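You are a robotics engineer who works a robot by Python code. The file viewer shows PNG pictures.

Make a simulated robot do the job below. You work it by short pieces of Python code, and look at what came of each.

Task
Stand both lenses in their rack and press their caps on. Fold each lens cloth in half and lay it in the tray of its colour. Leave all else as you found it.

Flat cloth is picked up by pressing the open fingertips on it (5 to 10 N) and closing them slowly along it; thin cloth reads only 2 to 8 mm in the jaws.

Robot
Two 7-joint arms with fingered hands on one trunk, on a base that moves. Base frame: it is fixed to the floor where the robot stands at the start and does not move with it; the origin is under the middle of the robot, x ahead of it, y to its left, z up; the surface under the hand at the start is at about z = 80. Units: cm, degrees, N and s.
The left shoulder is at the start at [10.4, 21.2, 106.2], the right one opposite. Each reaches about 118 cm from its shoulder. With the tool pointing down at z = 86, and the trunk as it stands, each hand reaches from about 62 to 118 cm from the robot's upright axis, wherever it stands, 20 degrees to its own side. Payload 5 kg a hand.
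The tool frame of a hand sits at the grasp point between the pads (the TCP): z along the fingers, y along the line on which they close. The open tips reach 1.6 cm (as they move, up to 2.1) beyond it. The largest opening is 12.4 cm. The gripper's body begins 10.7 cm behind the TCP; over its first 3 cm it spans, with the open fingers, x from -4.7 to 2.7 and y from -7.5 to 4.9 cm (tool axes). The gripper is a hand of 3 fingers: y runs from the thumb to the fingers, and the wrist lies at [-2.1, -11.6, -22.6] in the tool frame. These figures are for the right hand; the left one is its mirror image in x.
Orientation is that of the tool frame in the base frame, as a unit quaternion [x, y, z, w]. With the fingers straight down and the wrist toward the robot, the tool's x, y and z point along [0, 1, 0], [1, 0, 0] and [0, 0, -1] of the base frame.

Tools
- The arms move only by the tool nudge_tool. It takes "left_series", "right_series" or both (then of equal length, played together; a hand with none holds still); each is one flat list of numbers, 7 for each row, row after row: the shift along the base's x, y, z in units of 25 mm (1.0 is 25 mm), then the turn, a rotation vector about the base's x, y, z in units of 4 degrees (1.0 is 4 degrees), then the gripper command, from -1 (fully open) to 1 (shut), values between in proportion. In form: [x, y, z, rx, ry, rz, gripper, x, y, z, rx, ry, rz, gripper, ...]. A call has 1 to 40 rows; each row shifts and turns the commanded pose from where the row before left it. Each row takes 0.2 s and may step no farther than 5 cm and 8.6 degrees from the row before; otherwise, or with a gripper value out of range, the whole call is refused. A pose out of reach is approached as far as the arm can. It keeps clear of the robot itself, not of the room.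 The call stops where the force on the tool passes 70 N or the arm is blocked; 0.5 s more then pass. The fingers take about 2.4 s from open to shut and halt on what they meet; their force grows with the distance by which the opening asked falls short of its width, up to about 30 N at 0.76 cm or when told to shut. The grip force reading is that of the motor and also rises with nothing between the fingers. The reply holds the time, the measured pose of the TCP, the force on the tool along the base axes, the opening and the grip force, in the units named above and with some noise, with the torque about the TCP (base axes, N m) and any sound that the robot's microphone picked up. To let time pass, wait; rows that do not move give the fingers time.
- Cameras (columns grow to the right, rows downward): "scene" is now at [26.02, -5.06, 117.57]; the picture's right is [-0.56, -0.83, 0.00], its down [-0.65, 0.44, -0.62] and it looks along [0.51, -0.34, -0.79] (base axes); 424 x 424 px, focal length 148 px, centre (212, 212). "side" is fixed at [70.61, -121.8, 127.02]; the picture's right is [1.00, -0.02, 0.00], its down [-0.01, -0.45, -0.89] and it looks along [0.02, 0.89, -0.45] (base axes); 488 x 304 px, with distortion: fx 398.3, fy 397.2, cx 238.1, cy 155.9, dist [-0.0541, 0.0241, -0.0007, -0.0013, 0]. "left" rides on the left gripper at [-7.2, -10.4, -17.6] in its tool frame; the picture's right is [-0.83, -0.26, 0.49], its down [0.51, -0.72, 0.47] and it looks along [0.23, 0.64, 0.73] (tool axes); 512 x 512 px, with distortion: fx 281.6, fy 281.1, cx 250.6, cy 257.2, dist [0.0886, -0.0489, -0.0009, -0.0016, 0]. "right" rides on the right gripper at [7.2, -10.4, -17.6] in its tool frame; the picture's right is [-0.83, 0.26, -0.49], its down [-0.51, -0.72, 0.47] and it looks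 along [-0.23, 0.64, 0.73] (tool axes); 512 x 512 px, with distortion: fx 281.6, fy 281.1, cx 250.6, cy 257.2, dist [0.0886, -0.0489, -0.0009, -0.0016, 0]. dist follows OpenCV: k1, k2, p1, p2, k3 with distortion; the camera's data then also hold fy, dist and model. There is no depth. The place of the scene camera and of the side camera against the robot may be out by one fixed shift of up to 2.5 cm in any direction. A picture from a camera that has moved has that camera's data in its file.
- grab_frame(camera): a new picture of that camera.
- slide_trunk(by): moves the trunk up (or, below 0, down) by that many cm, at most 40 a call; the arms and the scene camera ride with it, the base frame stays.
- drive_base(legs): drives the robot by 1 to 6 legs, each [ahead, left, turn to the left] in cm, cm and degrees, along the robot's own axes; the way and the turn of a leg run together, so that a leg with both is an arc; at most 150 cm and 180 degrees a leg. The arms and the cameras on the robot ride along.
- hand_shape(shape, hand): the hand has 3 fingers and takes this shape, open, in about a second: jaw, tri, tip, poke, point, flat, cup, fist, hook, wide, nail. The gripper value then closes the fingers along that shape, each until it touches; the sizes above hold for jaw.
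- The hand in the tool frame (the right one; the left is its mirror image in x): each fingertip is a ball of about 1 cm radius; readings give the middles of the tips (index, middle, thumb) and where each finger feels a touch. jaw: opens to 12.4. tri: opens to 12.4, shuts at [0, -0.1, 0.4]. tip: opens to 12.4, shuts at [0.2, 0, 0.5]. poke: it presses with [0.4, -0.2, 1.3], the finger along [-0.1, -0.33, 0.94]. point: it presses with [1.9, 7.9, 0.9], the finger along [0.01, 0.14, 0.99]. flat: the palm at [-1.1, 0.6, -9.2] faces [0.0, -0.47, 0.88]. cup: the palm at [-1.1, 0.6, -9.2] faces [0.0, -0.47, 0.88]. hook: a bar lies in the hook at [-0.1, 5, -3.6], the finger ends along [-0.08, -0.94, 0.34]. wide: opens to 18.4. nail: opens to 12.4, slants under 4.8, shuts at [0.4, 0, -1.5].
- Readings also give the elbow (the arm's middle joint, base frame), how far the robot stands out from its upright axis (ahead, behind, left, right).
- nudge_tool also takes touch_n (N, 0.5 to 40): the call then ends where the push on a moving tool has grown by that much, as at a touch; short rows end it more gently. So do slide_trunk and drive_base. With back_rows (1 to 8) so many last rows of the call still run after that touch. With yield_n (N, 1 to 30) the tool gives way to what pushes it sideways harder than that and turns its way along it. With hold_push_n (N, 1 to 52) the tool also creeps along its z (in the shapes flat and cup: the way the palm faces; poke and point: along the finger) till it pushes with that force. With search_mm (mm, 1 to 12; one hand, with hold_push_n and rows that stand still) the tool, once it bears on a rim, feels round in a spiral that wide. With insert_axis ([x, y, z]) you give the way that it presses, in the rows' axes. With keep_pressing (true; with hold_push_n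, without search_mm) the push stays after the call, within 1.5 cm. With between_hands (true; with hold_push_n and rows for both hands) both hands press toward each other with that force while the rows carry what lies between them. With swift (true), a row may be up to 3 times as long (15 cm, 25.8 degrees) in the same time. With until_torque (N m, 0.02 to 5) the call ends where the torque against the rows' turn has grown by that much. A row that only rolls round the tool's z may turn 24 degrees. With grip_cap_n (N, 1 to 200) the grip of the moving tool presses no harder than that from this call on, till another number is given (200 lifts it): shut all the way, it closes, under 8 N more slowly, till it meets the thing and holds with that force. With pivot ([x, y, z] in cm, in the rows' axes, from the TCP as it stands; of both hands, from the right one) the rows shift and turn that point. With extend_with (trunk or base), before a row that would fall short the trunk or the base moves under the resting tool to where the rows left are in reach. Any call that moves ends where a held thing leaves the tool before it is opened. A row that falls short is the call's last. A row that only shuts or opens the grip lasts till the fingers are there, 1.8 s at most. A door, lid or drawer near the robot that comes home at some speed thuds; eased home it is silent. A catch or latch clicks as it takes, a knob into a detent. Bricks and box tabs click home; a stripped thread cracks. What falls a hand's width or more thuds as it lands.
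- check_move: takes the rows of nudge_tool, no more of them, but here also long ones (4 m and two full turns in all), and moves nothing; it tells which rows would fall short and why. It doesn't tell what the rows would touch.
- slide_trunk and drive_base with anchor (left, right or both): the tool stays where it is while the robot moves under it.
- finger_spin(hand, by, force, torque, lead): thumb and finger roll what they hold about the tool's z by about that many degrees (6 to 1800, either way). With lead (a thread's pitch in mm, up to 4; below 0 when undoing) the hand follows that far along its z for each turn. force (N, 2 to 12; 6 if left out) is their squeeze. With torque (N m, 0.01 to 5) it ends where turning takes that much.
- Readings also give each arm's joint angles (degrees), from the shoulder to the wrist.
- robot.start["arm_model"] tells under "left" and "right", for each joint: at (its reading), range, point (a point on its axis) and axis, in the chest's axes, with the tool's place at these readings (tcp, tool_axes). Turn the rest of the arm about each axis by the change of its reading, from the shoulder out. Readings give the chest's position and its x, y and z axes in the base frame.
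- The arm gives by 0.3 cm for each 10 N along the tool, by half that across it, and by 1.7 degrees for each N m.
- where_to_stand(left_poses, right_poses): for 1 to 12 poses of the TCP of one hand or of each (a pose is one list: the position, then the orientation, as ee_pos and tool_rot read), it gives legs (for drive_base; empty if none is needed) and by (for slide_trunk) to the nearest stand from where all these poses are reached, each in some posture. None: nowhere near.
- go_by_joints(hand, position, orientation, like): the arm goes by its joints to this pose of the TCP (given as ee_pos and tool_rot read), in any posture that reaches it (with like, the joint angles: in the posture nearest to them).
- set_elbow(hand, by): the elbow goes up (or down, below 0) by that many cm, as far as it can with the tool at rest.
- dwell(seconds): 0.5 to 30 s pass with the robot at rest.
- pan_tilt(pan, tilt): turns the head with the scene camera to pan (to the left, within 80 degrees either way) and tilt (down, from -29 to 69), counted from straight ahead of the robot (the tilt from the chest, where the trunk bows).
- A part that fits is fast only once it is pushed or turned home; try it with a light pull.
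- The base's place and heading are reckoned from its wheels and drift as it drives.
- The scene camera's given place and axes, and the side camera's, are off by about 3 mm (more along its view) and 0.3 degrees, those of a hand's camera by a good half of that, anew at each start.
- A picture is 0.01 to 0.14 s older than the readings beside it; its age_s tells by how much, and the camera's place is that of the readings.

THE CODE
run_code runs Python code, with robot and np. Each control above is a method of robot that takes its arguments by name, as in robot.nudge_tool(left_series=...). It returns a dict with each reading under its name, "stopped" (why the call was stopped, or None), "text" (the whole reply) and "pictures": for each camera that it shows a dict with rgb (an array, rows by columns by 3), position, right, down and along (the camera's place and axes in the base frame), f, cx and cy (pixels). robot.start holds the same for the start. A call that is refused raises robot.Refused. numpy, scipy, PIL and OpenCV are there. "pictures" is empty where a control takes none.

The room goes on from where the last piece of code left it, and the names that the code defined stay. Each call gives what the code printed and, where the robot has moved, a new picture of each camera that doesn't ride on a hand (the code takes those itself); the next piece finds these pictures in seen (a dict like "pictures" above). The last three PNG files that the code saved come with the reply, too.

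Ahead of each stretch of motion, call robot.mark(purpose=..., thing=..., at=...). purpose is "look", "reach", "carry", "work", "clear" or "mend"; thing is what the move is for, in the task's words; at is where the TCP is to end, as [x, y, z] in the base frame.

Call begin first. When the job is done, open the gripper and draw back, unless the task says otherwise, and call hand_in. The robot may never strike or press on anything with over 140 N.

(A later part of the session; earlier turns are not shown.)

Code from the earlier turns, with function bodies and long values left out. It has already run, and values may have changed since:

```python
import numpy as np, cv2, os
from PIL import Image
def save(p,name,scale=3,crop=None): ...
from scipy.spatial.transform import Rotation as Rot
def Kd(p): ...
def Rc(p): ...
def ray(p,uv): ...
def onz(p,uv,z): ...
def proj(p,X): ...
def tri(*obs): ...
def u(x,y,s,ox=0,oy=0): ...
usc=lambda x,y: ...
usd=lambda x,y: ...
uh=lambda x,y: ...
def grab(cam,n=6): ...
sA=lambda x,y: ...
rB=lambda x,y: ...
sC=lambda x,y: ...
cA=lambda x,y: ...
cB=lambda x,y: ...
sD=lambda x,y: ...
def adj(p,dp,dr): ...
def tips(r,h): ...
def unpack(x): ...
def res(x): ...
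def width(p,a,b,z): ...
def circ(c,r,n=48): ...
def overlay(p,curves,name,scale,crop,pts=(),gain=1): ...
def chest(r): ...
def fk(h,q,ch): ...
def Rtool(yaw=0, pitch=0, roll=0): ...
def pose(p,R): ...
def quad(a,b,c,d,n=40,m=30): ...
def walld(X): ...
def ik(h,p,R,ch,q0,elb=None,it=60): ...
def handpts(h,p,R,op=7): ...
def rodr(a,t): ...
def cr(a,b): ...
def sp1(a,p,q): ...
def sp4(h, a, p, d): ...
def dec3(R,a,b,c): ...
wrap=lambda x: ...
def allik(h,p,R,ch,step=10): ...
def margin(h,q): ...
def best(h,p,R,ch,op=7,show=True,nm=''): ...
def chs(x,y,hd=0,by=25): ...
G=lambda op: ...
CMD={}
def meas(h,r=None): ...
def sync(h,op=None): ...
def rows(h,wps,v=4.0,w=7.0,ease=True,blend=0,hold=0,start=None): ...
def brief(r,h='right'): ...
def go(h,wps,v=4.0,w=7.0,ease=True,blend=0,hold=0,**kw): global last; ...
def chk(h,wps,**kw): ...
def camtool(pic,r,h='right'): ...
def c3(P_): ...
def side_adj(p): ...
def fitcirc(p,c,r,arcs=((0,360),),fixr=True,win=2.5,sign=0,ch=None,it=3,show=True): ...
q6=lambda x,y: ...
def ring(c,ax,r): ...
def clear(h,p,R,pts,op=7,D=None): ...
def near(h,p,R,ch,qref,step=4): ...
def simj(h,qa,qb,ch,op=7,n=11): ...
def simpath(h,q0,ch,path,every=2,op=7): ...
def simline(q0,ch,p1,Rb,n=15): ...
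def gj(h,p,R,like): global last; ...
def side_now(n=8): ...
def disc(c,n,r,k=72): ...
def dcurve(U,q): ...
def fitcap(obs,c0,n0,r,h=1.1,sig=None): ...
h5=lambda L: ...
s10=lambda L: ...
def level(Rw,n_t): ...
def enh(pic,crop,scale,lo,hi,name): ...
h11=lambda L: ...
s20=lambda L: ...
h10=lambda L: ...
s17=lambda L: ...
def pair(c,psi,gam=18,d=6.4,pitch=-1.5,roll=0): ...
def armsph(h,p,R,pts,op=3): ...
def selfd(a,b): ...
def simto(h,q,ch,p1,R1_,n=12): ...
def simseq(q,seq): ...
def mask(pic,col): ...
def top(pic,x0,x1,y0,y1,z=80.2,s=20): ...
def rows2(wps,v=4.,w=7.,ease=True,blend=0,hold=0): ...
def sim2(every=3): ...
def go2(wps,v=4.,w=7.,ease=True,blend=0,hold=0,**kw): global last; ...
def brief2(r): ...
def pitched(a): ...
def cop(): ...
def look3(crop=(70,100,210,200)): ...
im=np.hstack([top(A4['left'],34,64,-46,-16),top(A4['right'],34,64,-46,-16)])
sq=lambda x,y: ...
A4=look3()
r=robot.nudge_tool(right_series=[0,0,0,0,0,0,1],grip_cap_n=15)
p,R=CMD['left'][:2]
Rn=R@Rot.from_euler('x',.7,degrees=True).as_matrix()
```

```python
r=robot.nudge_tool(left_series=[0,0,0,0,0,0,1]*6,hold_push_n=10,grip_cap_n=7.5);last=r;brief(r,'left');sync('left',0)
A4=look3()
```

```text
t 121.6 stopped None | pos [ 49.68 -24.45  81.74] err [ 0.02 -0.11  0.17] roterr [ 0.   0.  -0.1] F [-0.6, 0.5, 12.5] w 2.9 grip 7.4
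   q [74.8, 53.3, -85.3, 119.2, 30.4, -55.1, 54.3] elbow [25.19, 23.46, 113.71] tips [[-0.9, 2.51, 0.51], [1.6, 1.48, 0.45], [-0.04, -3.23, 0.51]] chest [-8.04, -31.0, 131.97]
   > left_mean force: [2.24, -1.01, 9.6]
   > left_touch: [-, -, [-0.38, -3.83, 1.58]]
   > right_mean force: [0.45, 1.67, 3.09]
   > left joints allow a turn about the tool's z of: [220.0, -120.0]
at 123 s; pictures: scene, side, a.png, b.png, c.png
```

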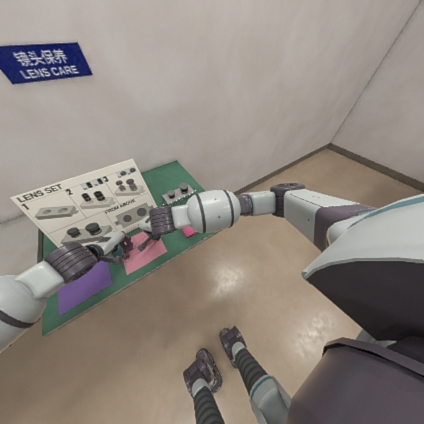

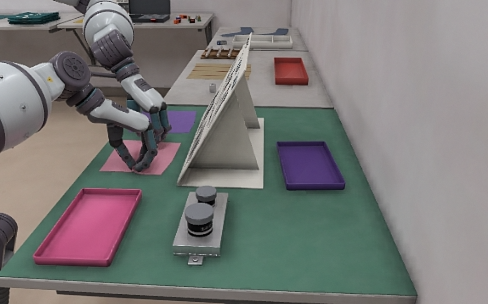

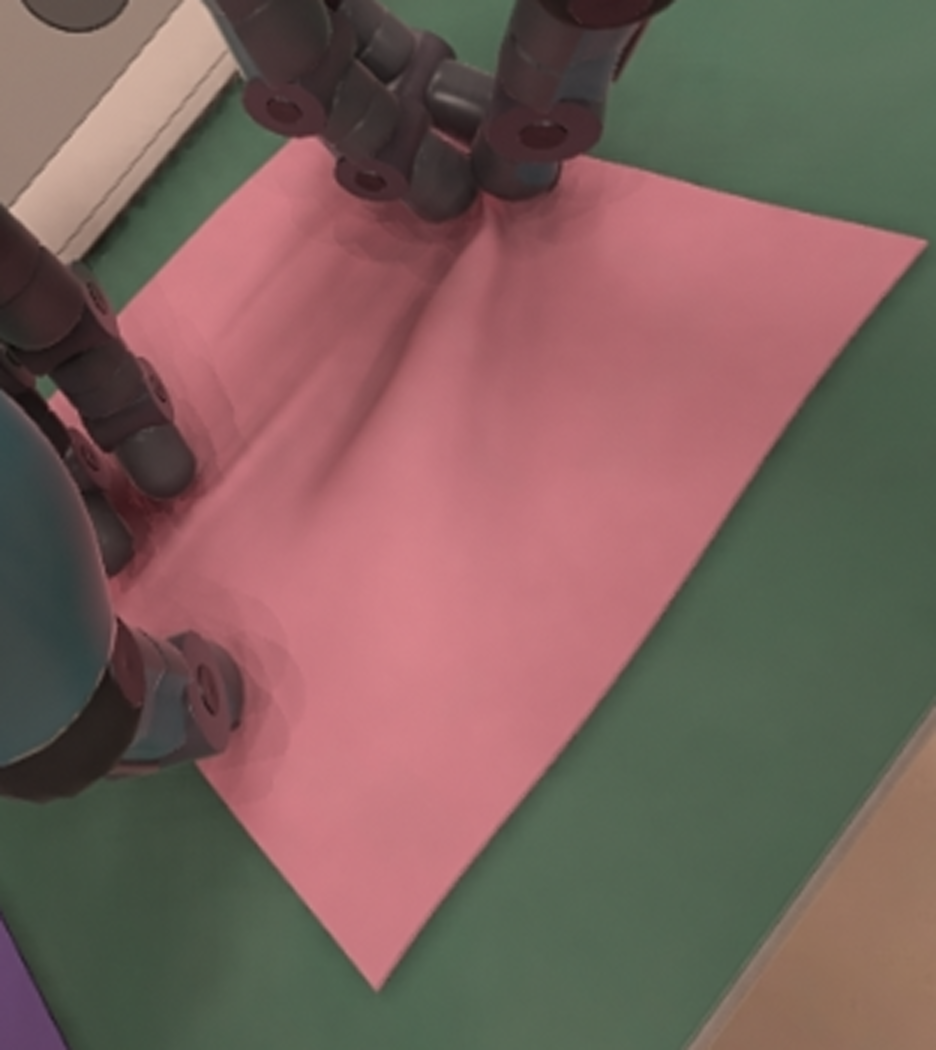

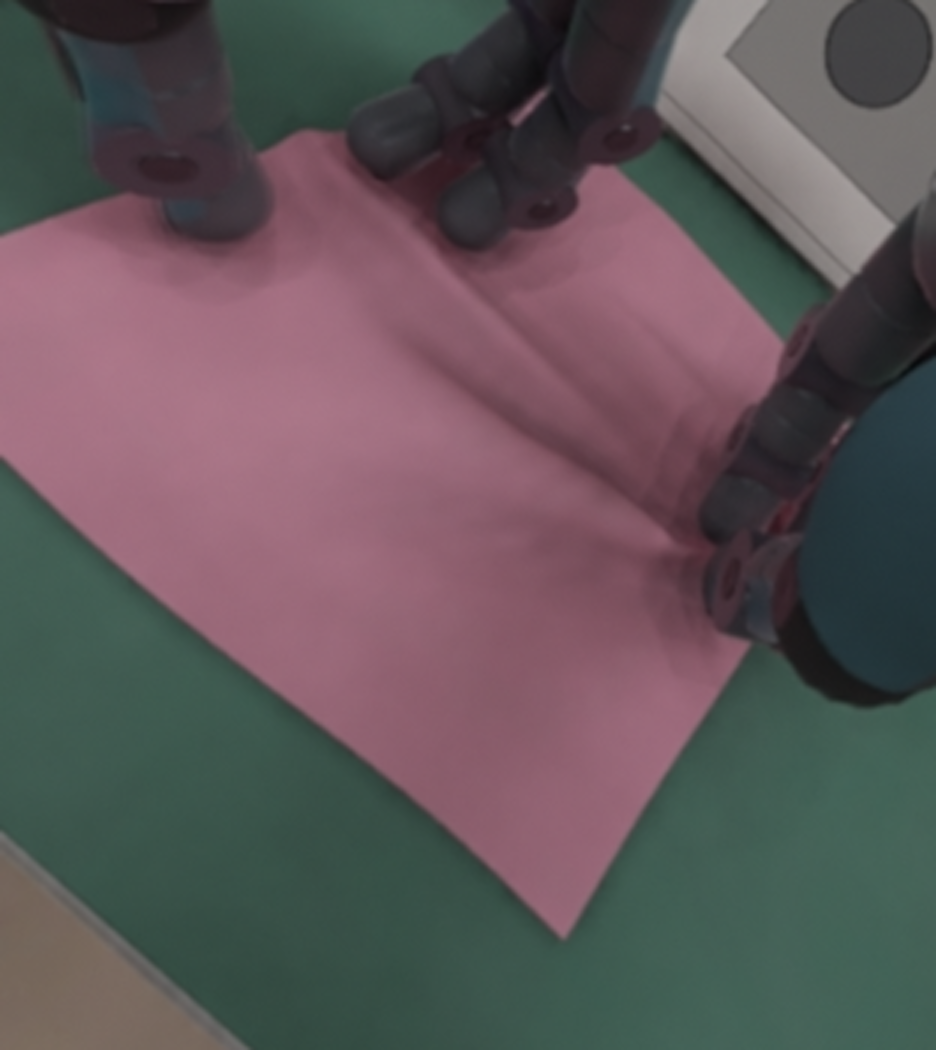

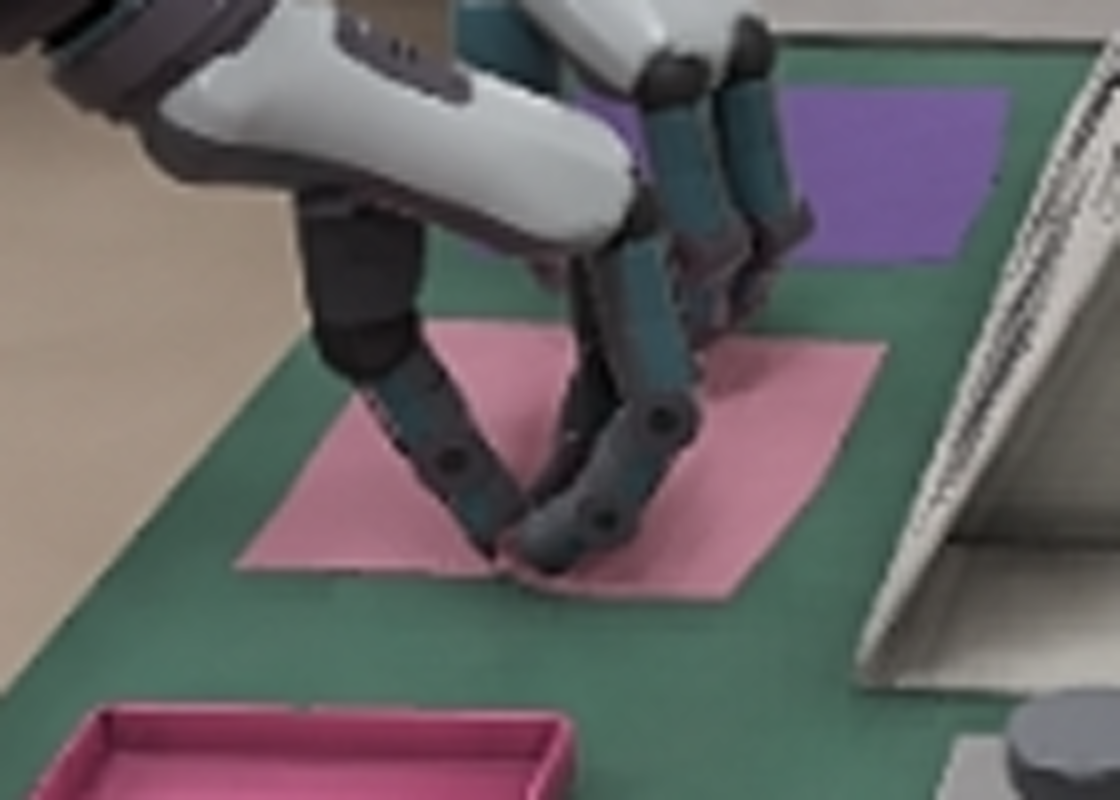

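```python
r=robot.nudge_tool(left_series=[0,0,0,0,0,0,1]*4,hold_push_n=7,grip_cap_n=16);last=r;brief(r,'left');sync('left',0)
A4=look3()
```

```text
t 124.8 stopped None | pos [ 49.7  -24.54  81.66] err [ 0.02 -0.09 -0.08] roterr [-0.36 -0.07 -0.  ] F [2.8, -3.2, 8.1] w 0.15 grip 15.9
   q [74.6, 53.1, -85.2, 119.0, 30.2, -54.8, 54.5] elbow [25.13, 23.45, 113.14] tips [[-0.75, 0.86, 0.38], [1.46, -0.28, 0.23], [-0.09, -0.37, 0.08]] chest [-8.01, -31.01, 131.97]
   > left_mean force: [3.39, -4.5, 6.39]
   > right_mean force: [-0.11, 2.41, 2.78]
   > left joints allow a turn about the tool's z of: [220.0, -120.0]
at 125 s; pictures: scene, side, a.png, b.png, c.png
```

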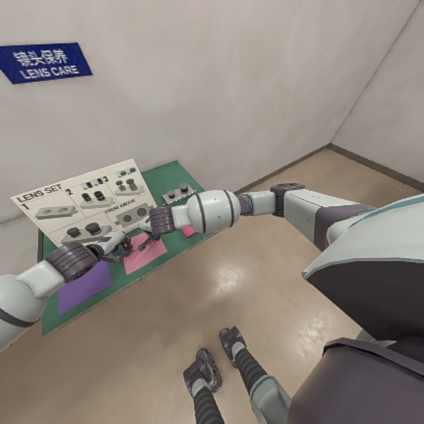

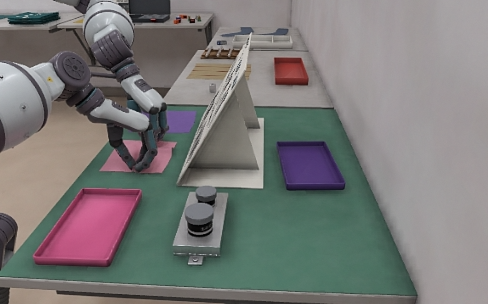

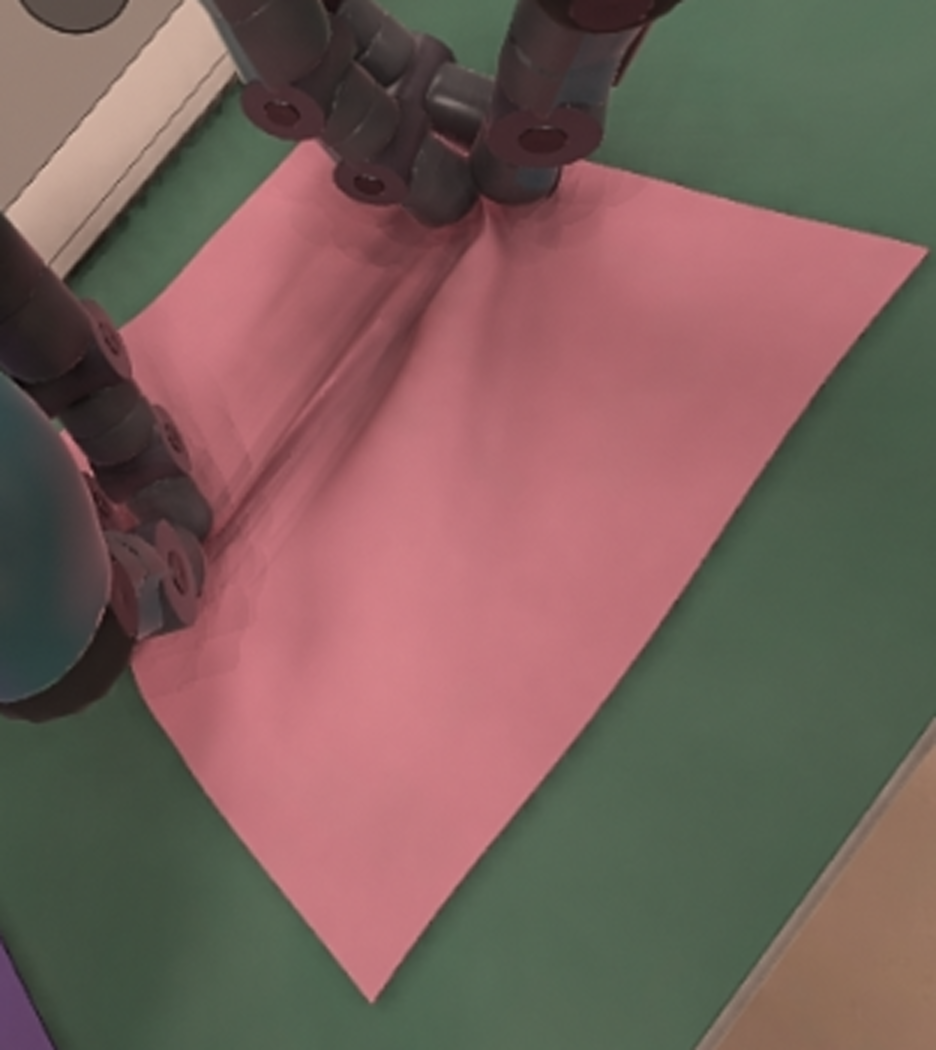

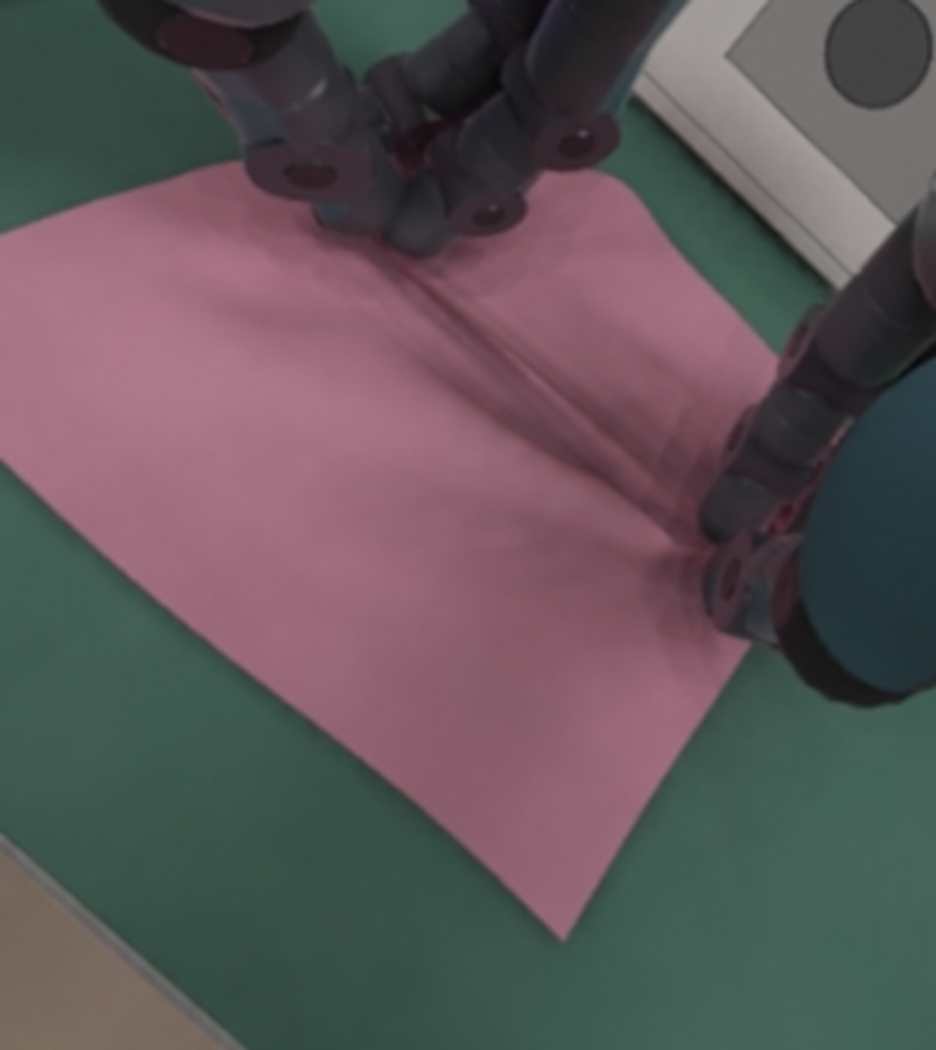

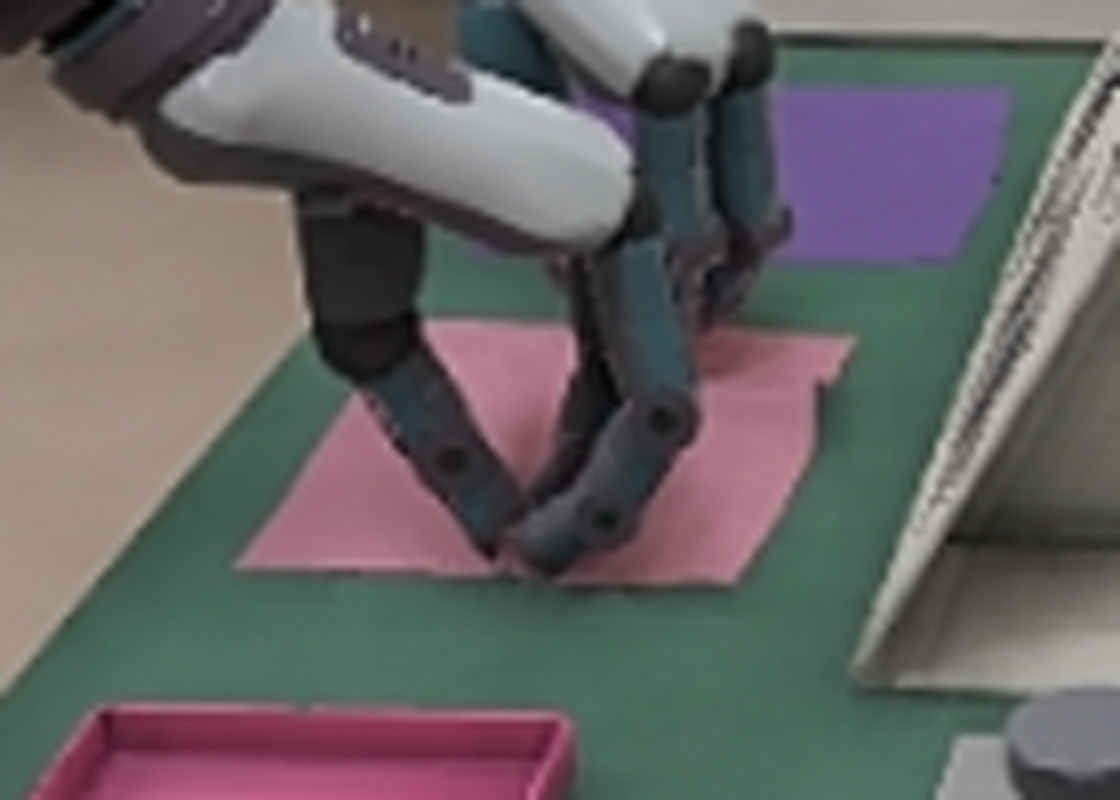

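```python
sync('right',0)
def shift(dl,dr=None): 
    dr=dl if dr is None else dr
    return {'left':(CMD['left'][0]+dl,None),'right':(CMD['right'][0]+dr,None)}
go2([(shift([0,-.15,1.],[0,.15,1.]),0),(shift([0,-.2,3.5],[0,.2,3.5]),0)],v=[.4,.8],ease=False,hold=2)
A4=look3()
```

```text
t 126.8 stopped stopped in row 8 (left hand): the held thing left the tool; the commanded pose is now the measured one
  left [ 49.53 -24.47  84.59] err [-0.17  0.27 -0.57] F [-0.1, 0.1, 0.1] w 0.2 grip 15.8 q [ 76  54 -84 122  34 -58  53]
     tips [[-0.95, 0.69, 0.38], [1.51, -0.13, 0.19], [-0.15, -0.33, -0.03]] touch None
  right [ 48.47 -37.44  84.98] err [ 0.09 -0.06 -0.13] F [-0.2, -0.6, 0.5] w 0.3 grip 14.8 q [ 65  38 -71 120  24 -77  59]
     tips [[0.68, 0.95, 0.38], [-1.6, 0.9, 0.36], [0.06, -0.69, 0.25]] touch None
   > left_mean force: [-0.19, 0.16, 0.18]
   > right_mean force: [0.17, -0.1, 0.35]
   > stopped in row 8 (left hand): the held thing left the tool; the commanded pose is now the measured one
at 127 s; pictures: scene, side, a.png, b.png, c.png
```

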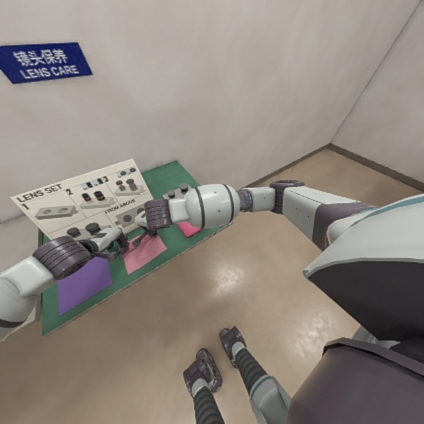

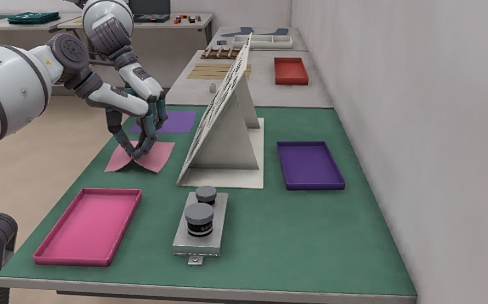

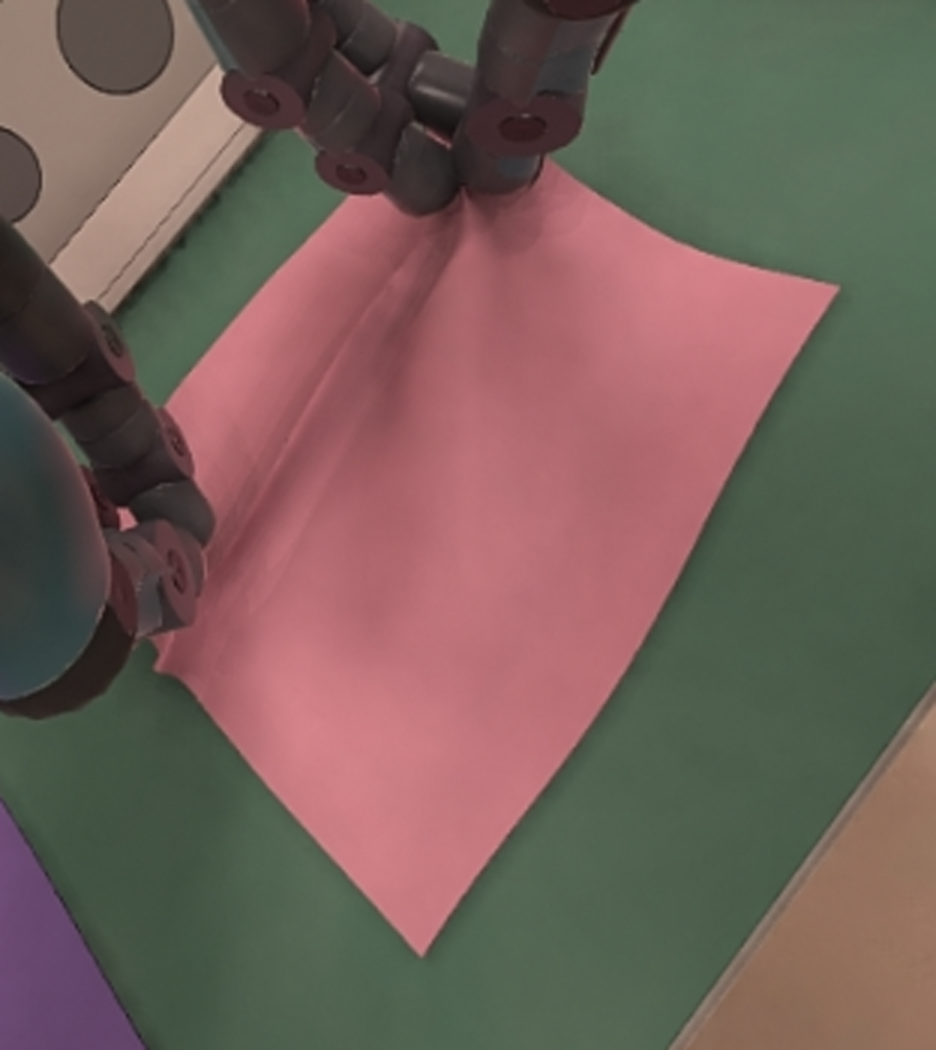

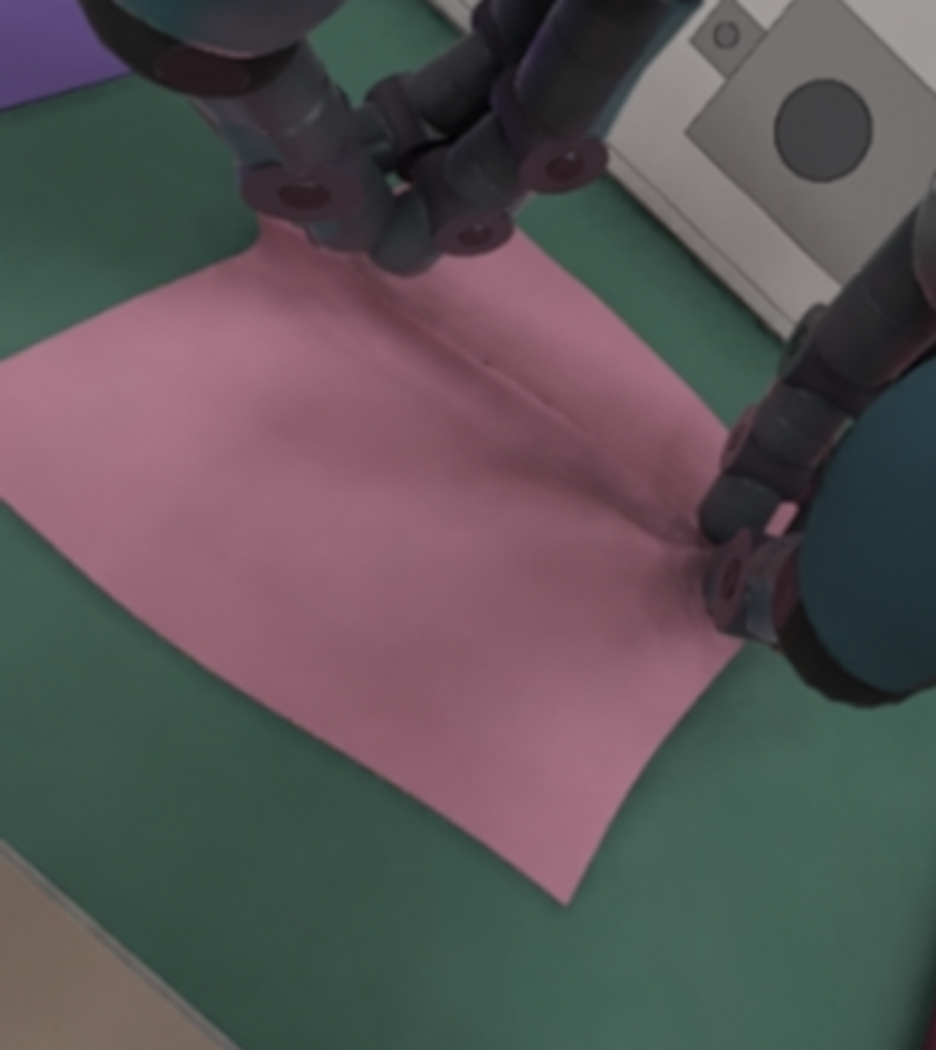

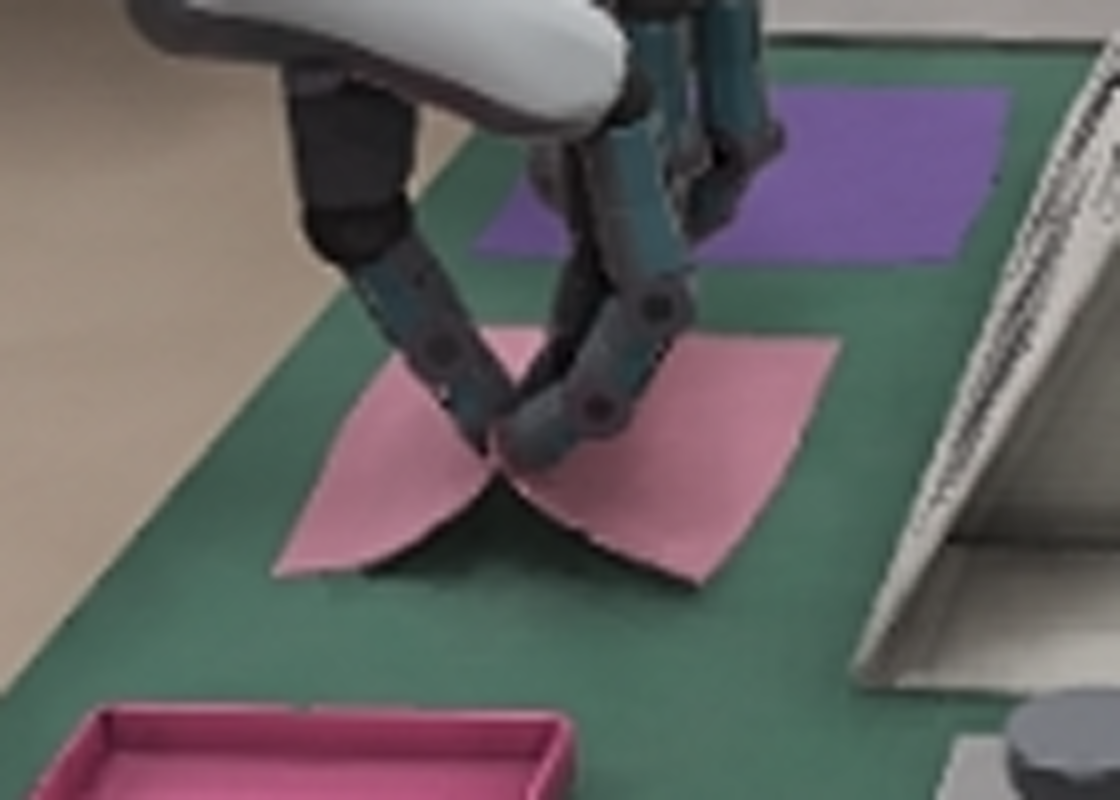

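```python
A4=look3()
lq=lambda x,y:u(x,y,3,200,130);rq=lambda x,y:u(x,y,3,0,130)
print(tri((A4['left'],lq(157,668)),(A4['right'],rq(262,217))))
print(tips(last,'left'),tips(last,'right'))
im=np.hstack([top(A4['left'],34,64,-46,-16),top(A4['right'],34,64,-46,-16)]);Image.fromarray(im).save('c.png')
save(A4['left'],'a.png',8,(215,270,335,400));save(A4['right'],'b.png',8,(60,150,200,270))
```

```text
(array([ 49.5 , -22.06,  81.44]), array([0.1, 0.1]))
[[ 49.64 -25.64  84.2 ]
 [ 50.18 -23.1   84.41]
 [ 49.17 -24.43  84.62]] [[ 49.26 -36.58  84.6 ]
 [ 49.67 -38.83  84.63]
 [ 47.78 -37.52  84.73]]
at 127 s; pictures: c.png, a.png, b.png
```

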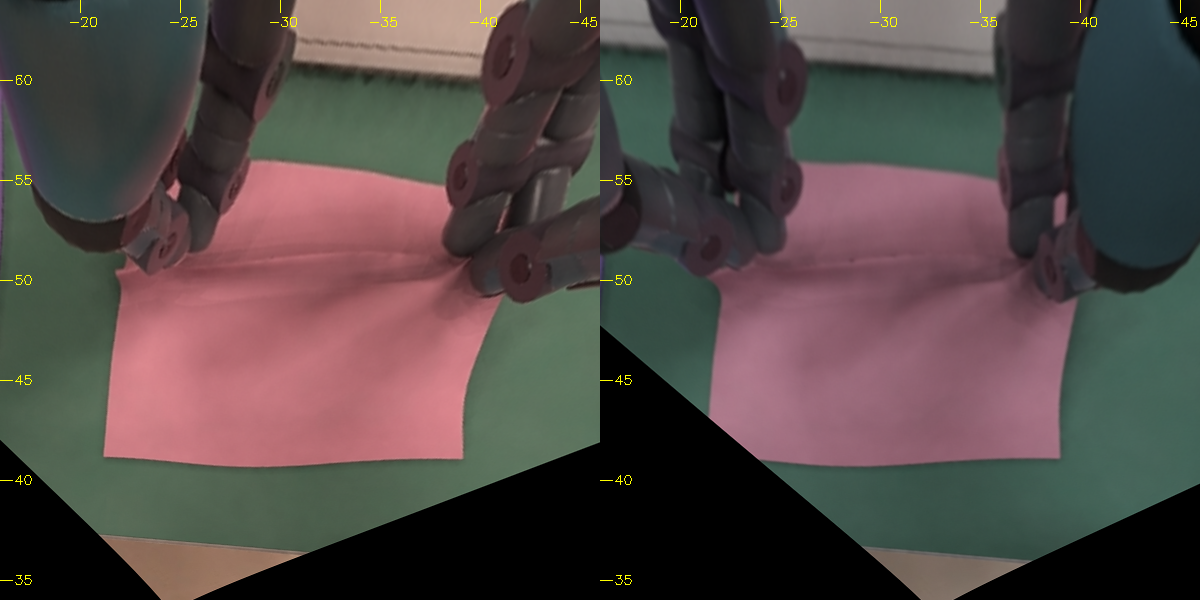

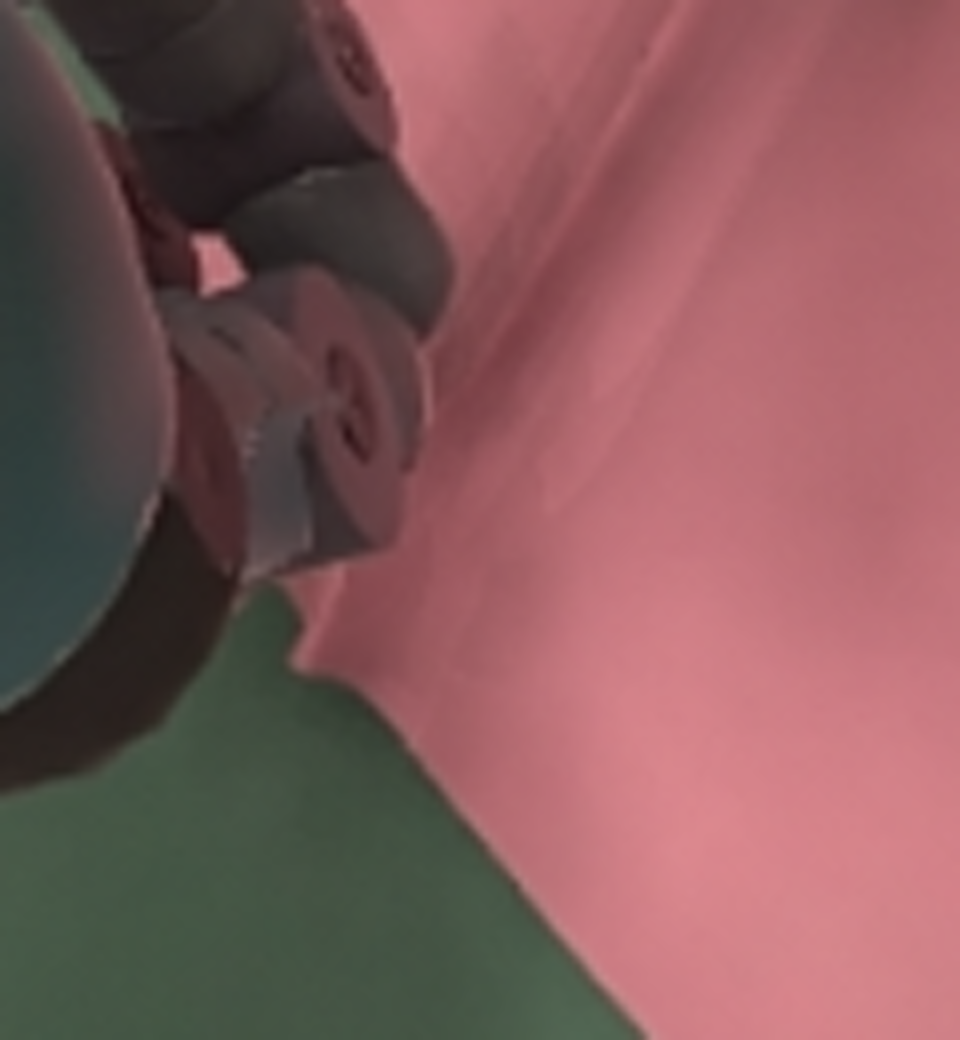

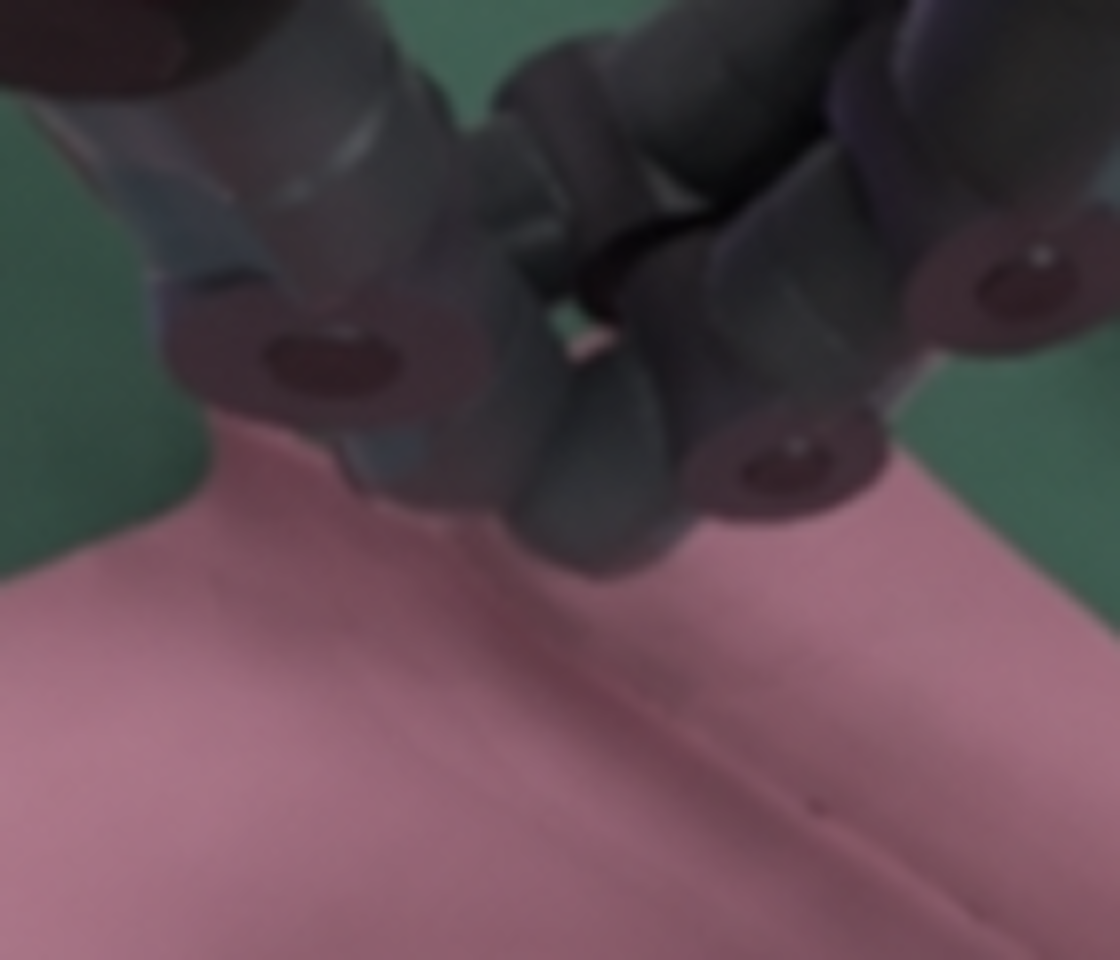

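```python
robot.mark(purpose="mend",thing="pink lens cloth",at=[49.6,-24.6,82.5])
go2([(shift([0,.3,1.2],[0,0,3.5]),{'left':4.2,'right':0})],v=.8,ease=False,hold=2)
A4=look3()
```

```text
t 128.6 stopped None
  left [ 49.58 -24.12  85.79] err [0.05 0.05 0.  ] F [-0.1, 0.0, -0.2] w 4.02 grip 0.2 q [ 77  55 -83 122  35 -58  53]
     tips [[-0.84, 2.94, 0.56], [1.6, 3.02, 0.55], [0.12, -3.12, 0.27]] touch None
  right [ 48.35 -37.37  88.42] err [-0.12  0.07 -0.06] F [0.6, -0.2, 0.1] w 0.3 grip 14.9 q [ 67  38 -69 122  26 -80  58]
     tips [[0.68, 0.95, 0.38], [-1.6, 0.9, 0.36], [0.06, -0.69, 0.25]] touch None
   > left_mean force: [-0.08, 0.02, -0.09]
   > right_mean force: [-0.12, -0.12, 0.24]
at 129 s; pictures: scene, side, a.png, b.png, c.png
```

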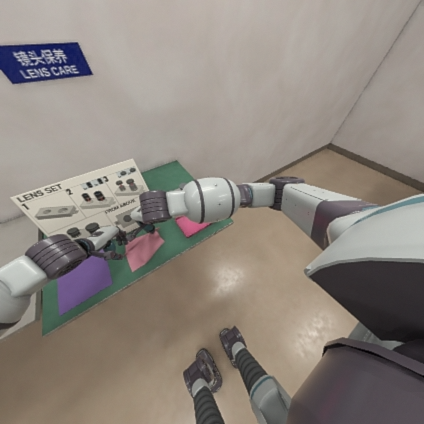

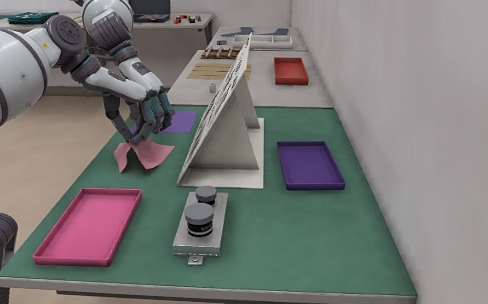

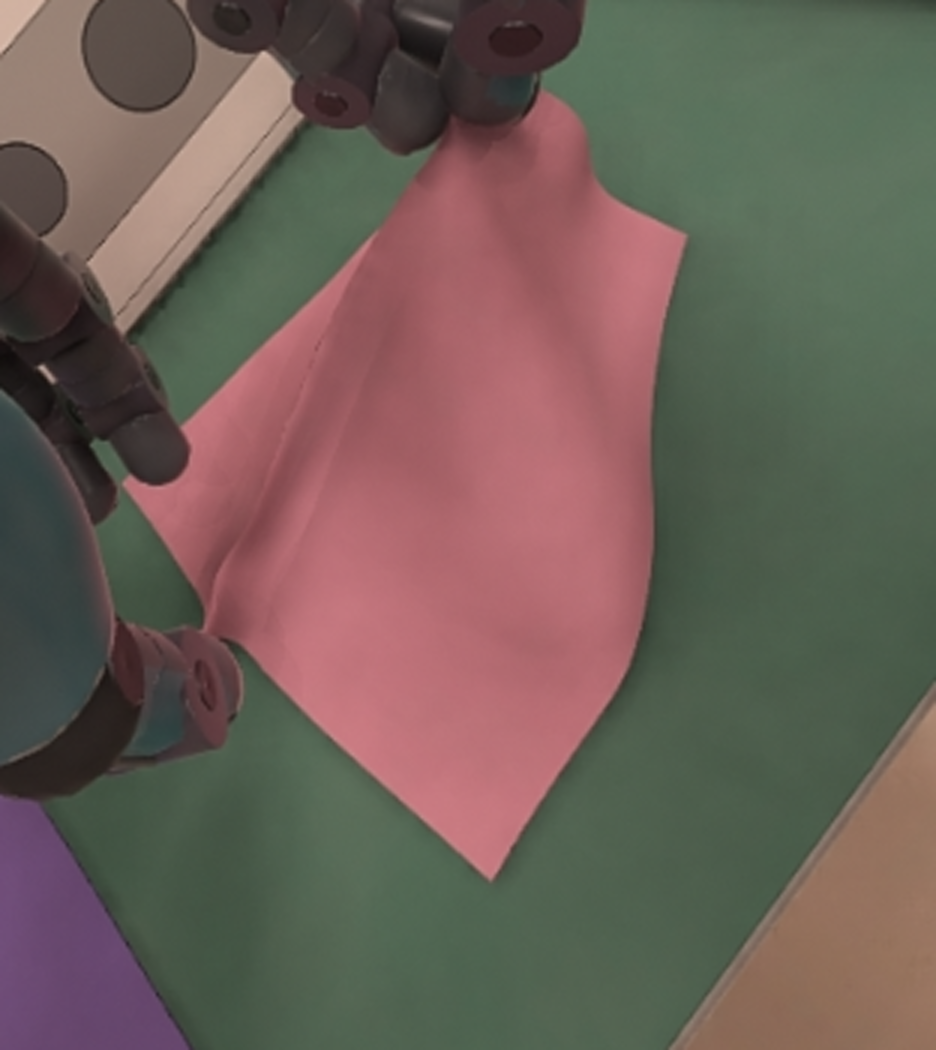

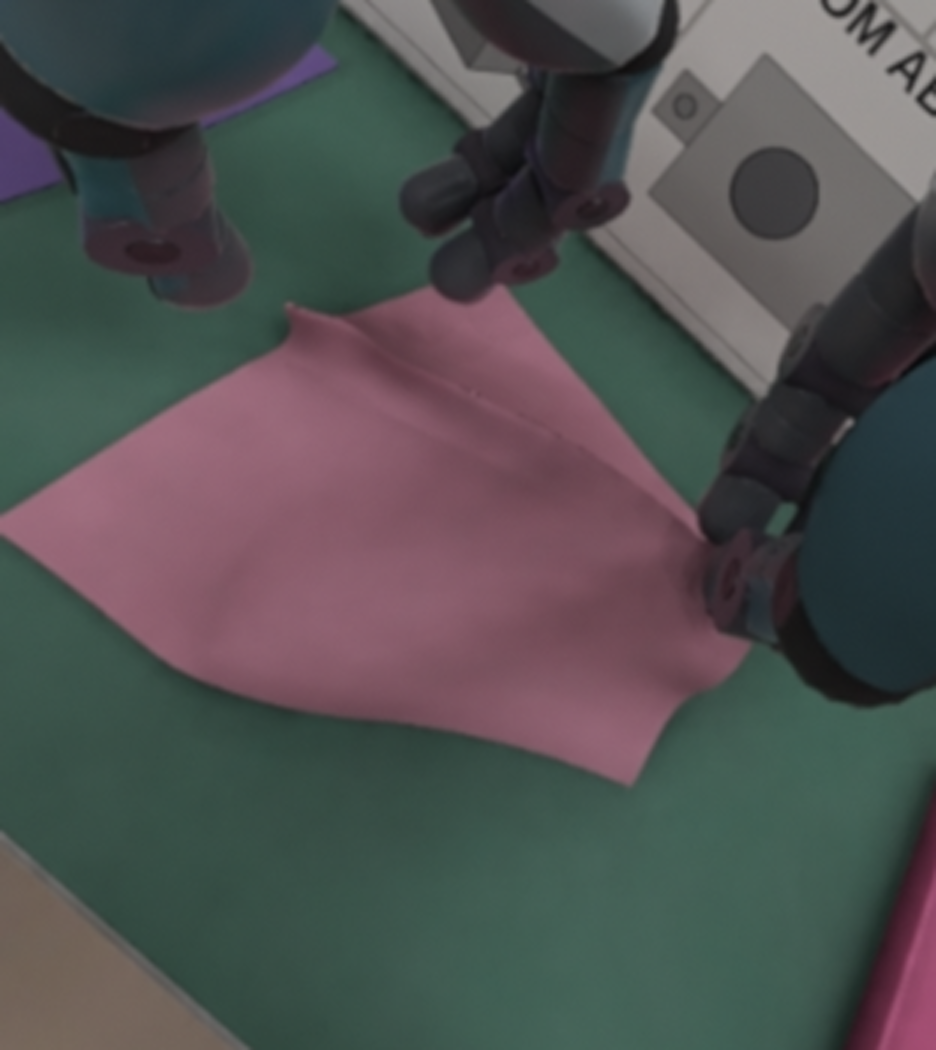

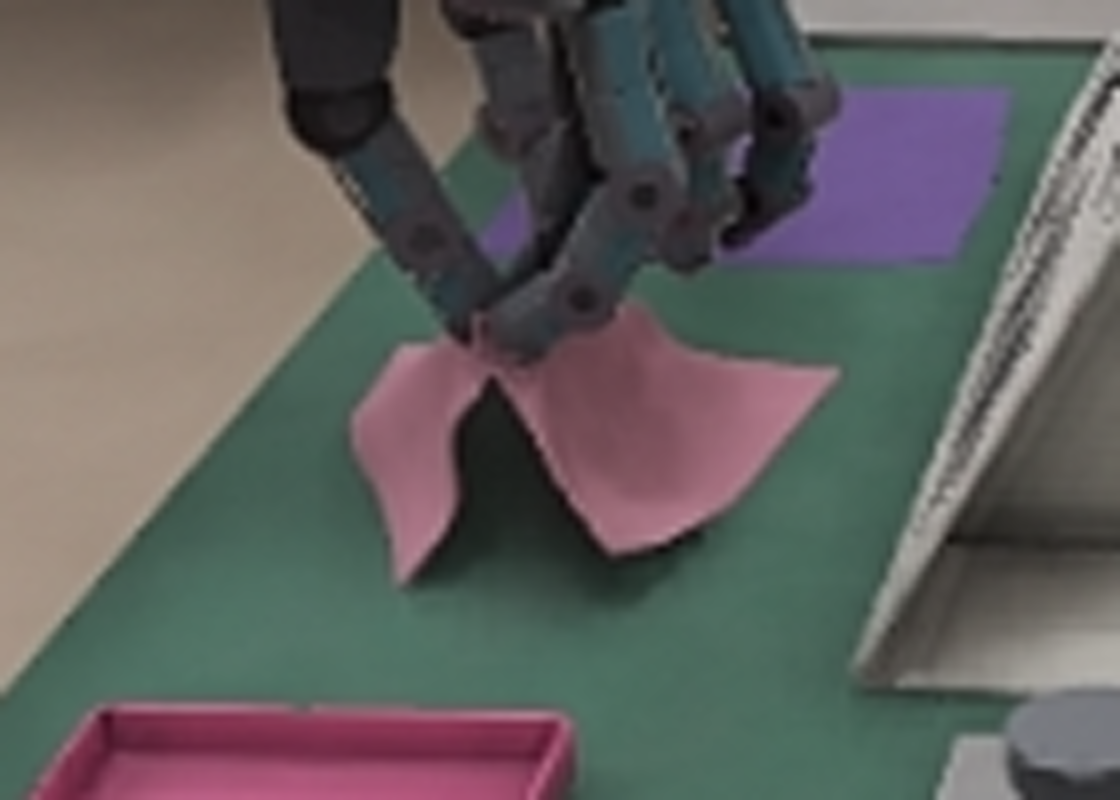

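```python
Lc,Rc_,Sc=A4['left'],A4['right'],A4['side']
ce,e=tri((Lc,lq(203,630)),(Rc_,rq(290,304)));print('crest end',ce,e,proj(Sc,ce),sq(630,305))
nl,e=tri((Lc,lq(492,882)),(Rc_,rq(-3,527)));print('nl',nl,e,np.linalg.norm(nl-ce))
fl,e=tri((Lc,lq(122,482)),(Sc,sq(840,368)));print('fl',fl,e,np.linalg.norm(fl-ce))
print('nr',tri((Lc,lq(688,235)),(Rc_,rq(632,786)),(Sc,sq(401,586))))
# ridge: intersect left-picture ridge points with the ridge curve in the right picture
rc=np.array([rq(*q) for q in[(290,304),(340,318),(400,358),(470,392),(560,437),(640,490),(700,535)]])
for q in[(215,585),(235,550),(262,490),(295,410),(320,340),(370,240)]:
    o,v=ray(Lc,lq(*q));ts=np.linspace(15,35,800);X=o+ts[:,None]*v;U=proj(Rc_,X);d=[abs(dcurve(rc,x)) for x in U];i=int(np.argmin(d));print(q,X[i],round(d[i],2))
```

```text
crest end [ 49.21 -23.34  82.29] [0.09 0.09] [[149.   136.11]] (148.3125, 137.6875)
nl [ 41.14 -22.84  79.37] [0. 0.] 8.599960130369645
fl [ 56.27 -25.37  80.43] [0.07 0.07] 7.583109681124121
nr (array([ 45.02, -39.97,  80.25]), array([0.08, 0.07, 0.12]))
(215, 585) [ 49.8  -24.49  82.3 ] 0.62
(235, 550) [ 54.88 -25.79  74.13] 0.0
(262, 490) [ 52.13 -27.81  79.34] 0.0
(295, 410) [ 52.03 -30.46  80.59] 0.0
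(320, 340) [ 50.11 -31.65  84.47] 2.04
(370, 240) [ 46.35 -31.88  90.47] 2.19
at 129 s; pictures: none, as the robot has not moved
```

```python
Rn=Rtool(-26,0.3)
go('left',[([49.55,-25.2,83.8],Rn,3.8),([49.55,-25.3,81.9],Rn,3.6)],v=[1.2,.8],ease=False,hold=1)
A4=look3()
```

```text
t 133.0 stopped None | pos [ 49.5 -25.1  81.8] err [-0.05  0.2  -0.1 ] roterr [0.08 0.26 0.01] F [0.0, 0.6, 0.7] w 3.69 grip 0.1
   q [73.0, 51.6, -83.1, 119.8, 28.6, -60.0, 58.6] elbow [25.59, 22.56, 112.13] tips [[-0.84, 2.72, 0.5], [1.63, 2.81, 0.51], [0.08, -2.99, 0.4]] chest [-7.8, -31.03, 132.01]
   > left joints allow a turn about the tool's z of: [190.0, -50.0]
at 134 s; pictures: scene, side, a.png, b.png, c.png
```

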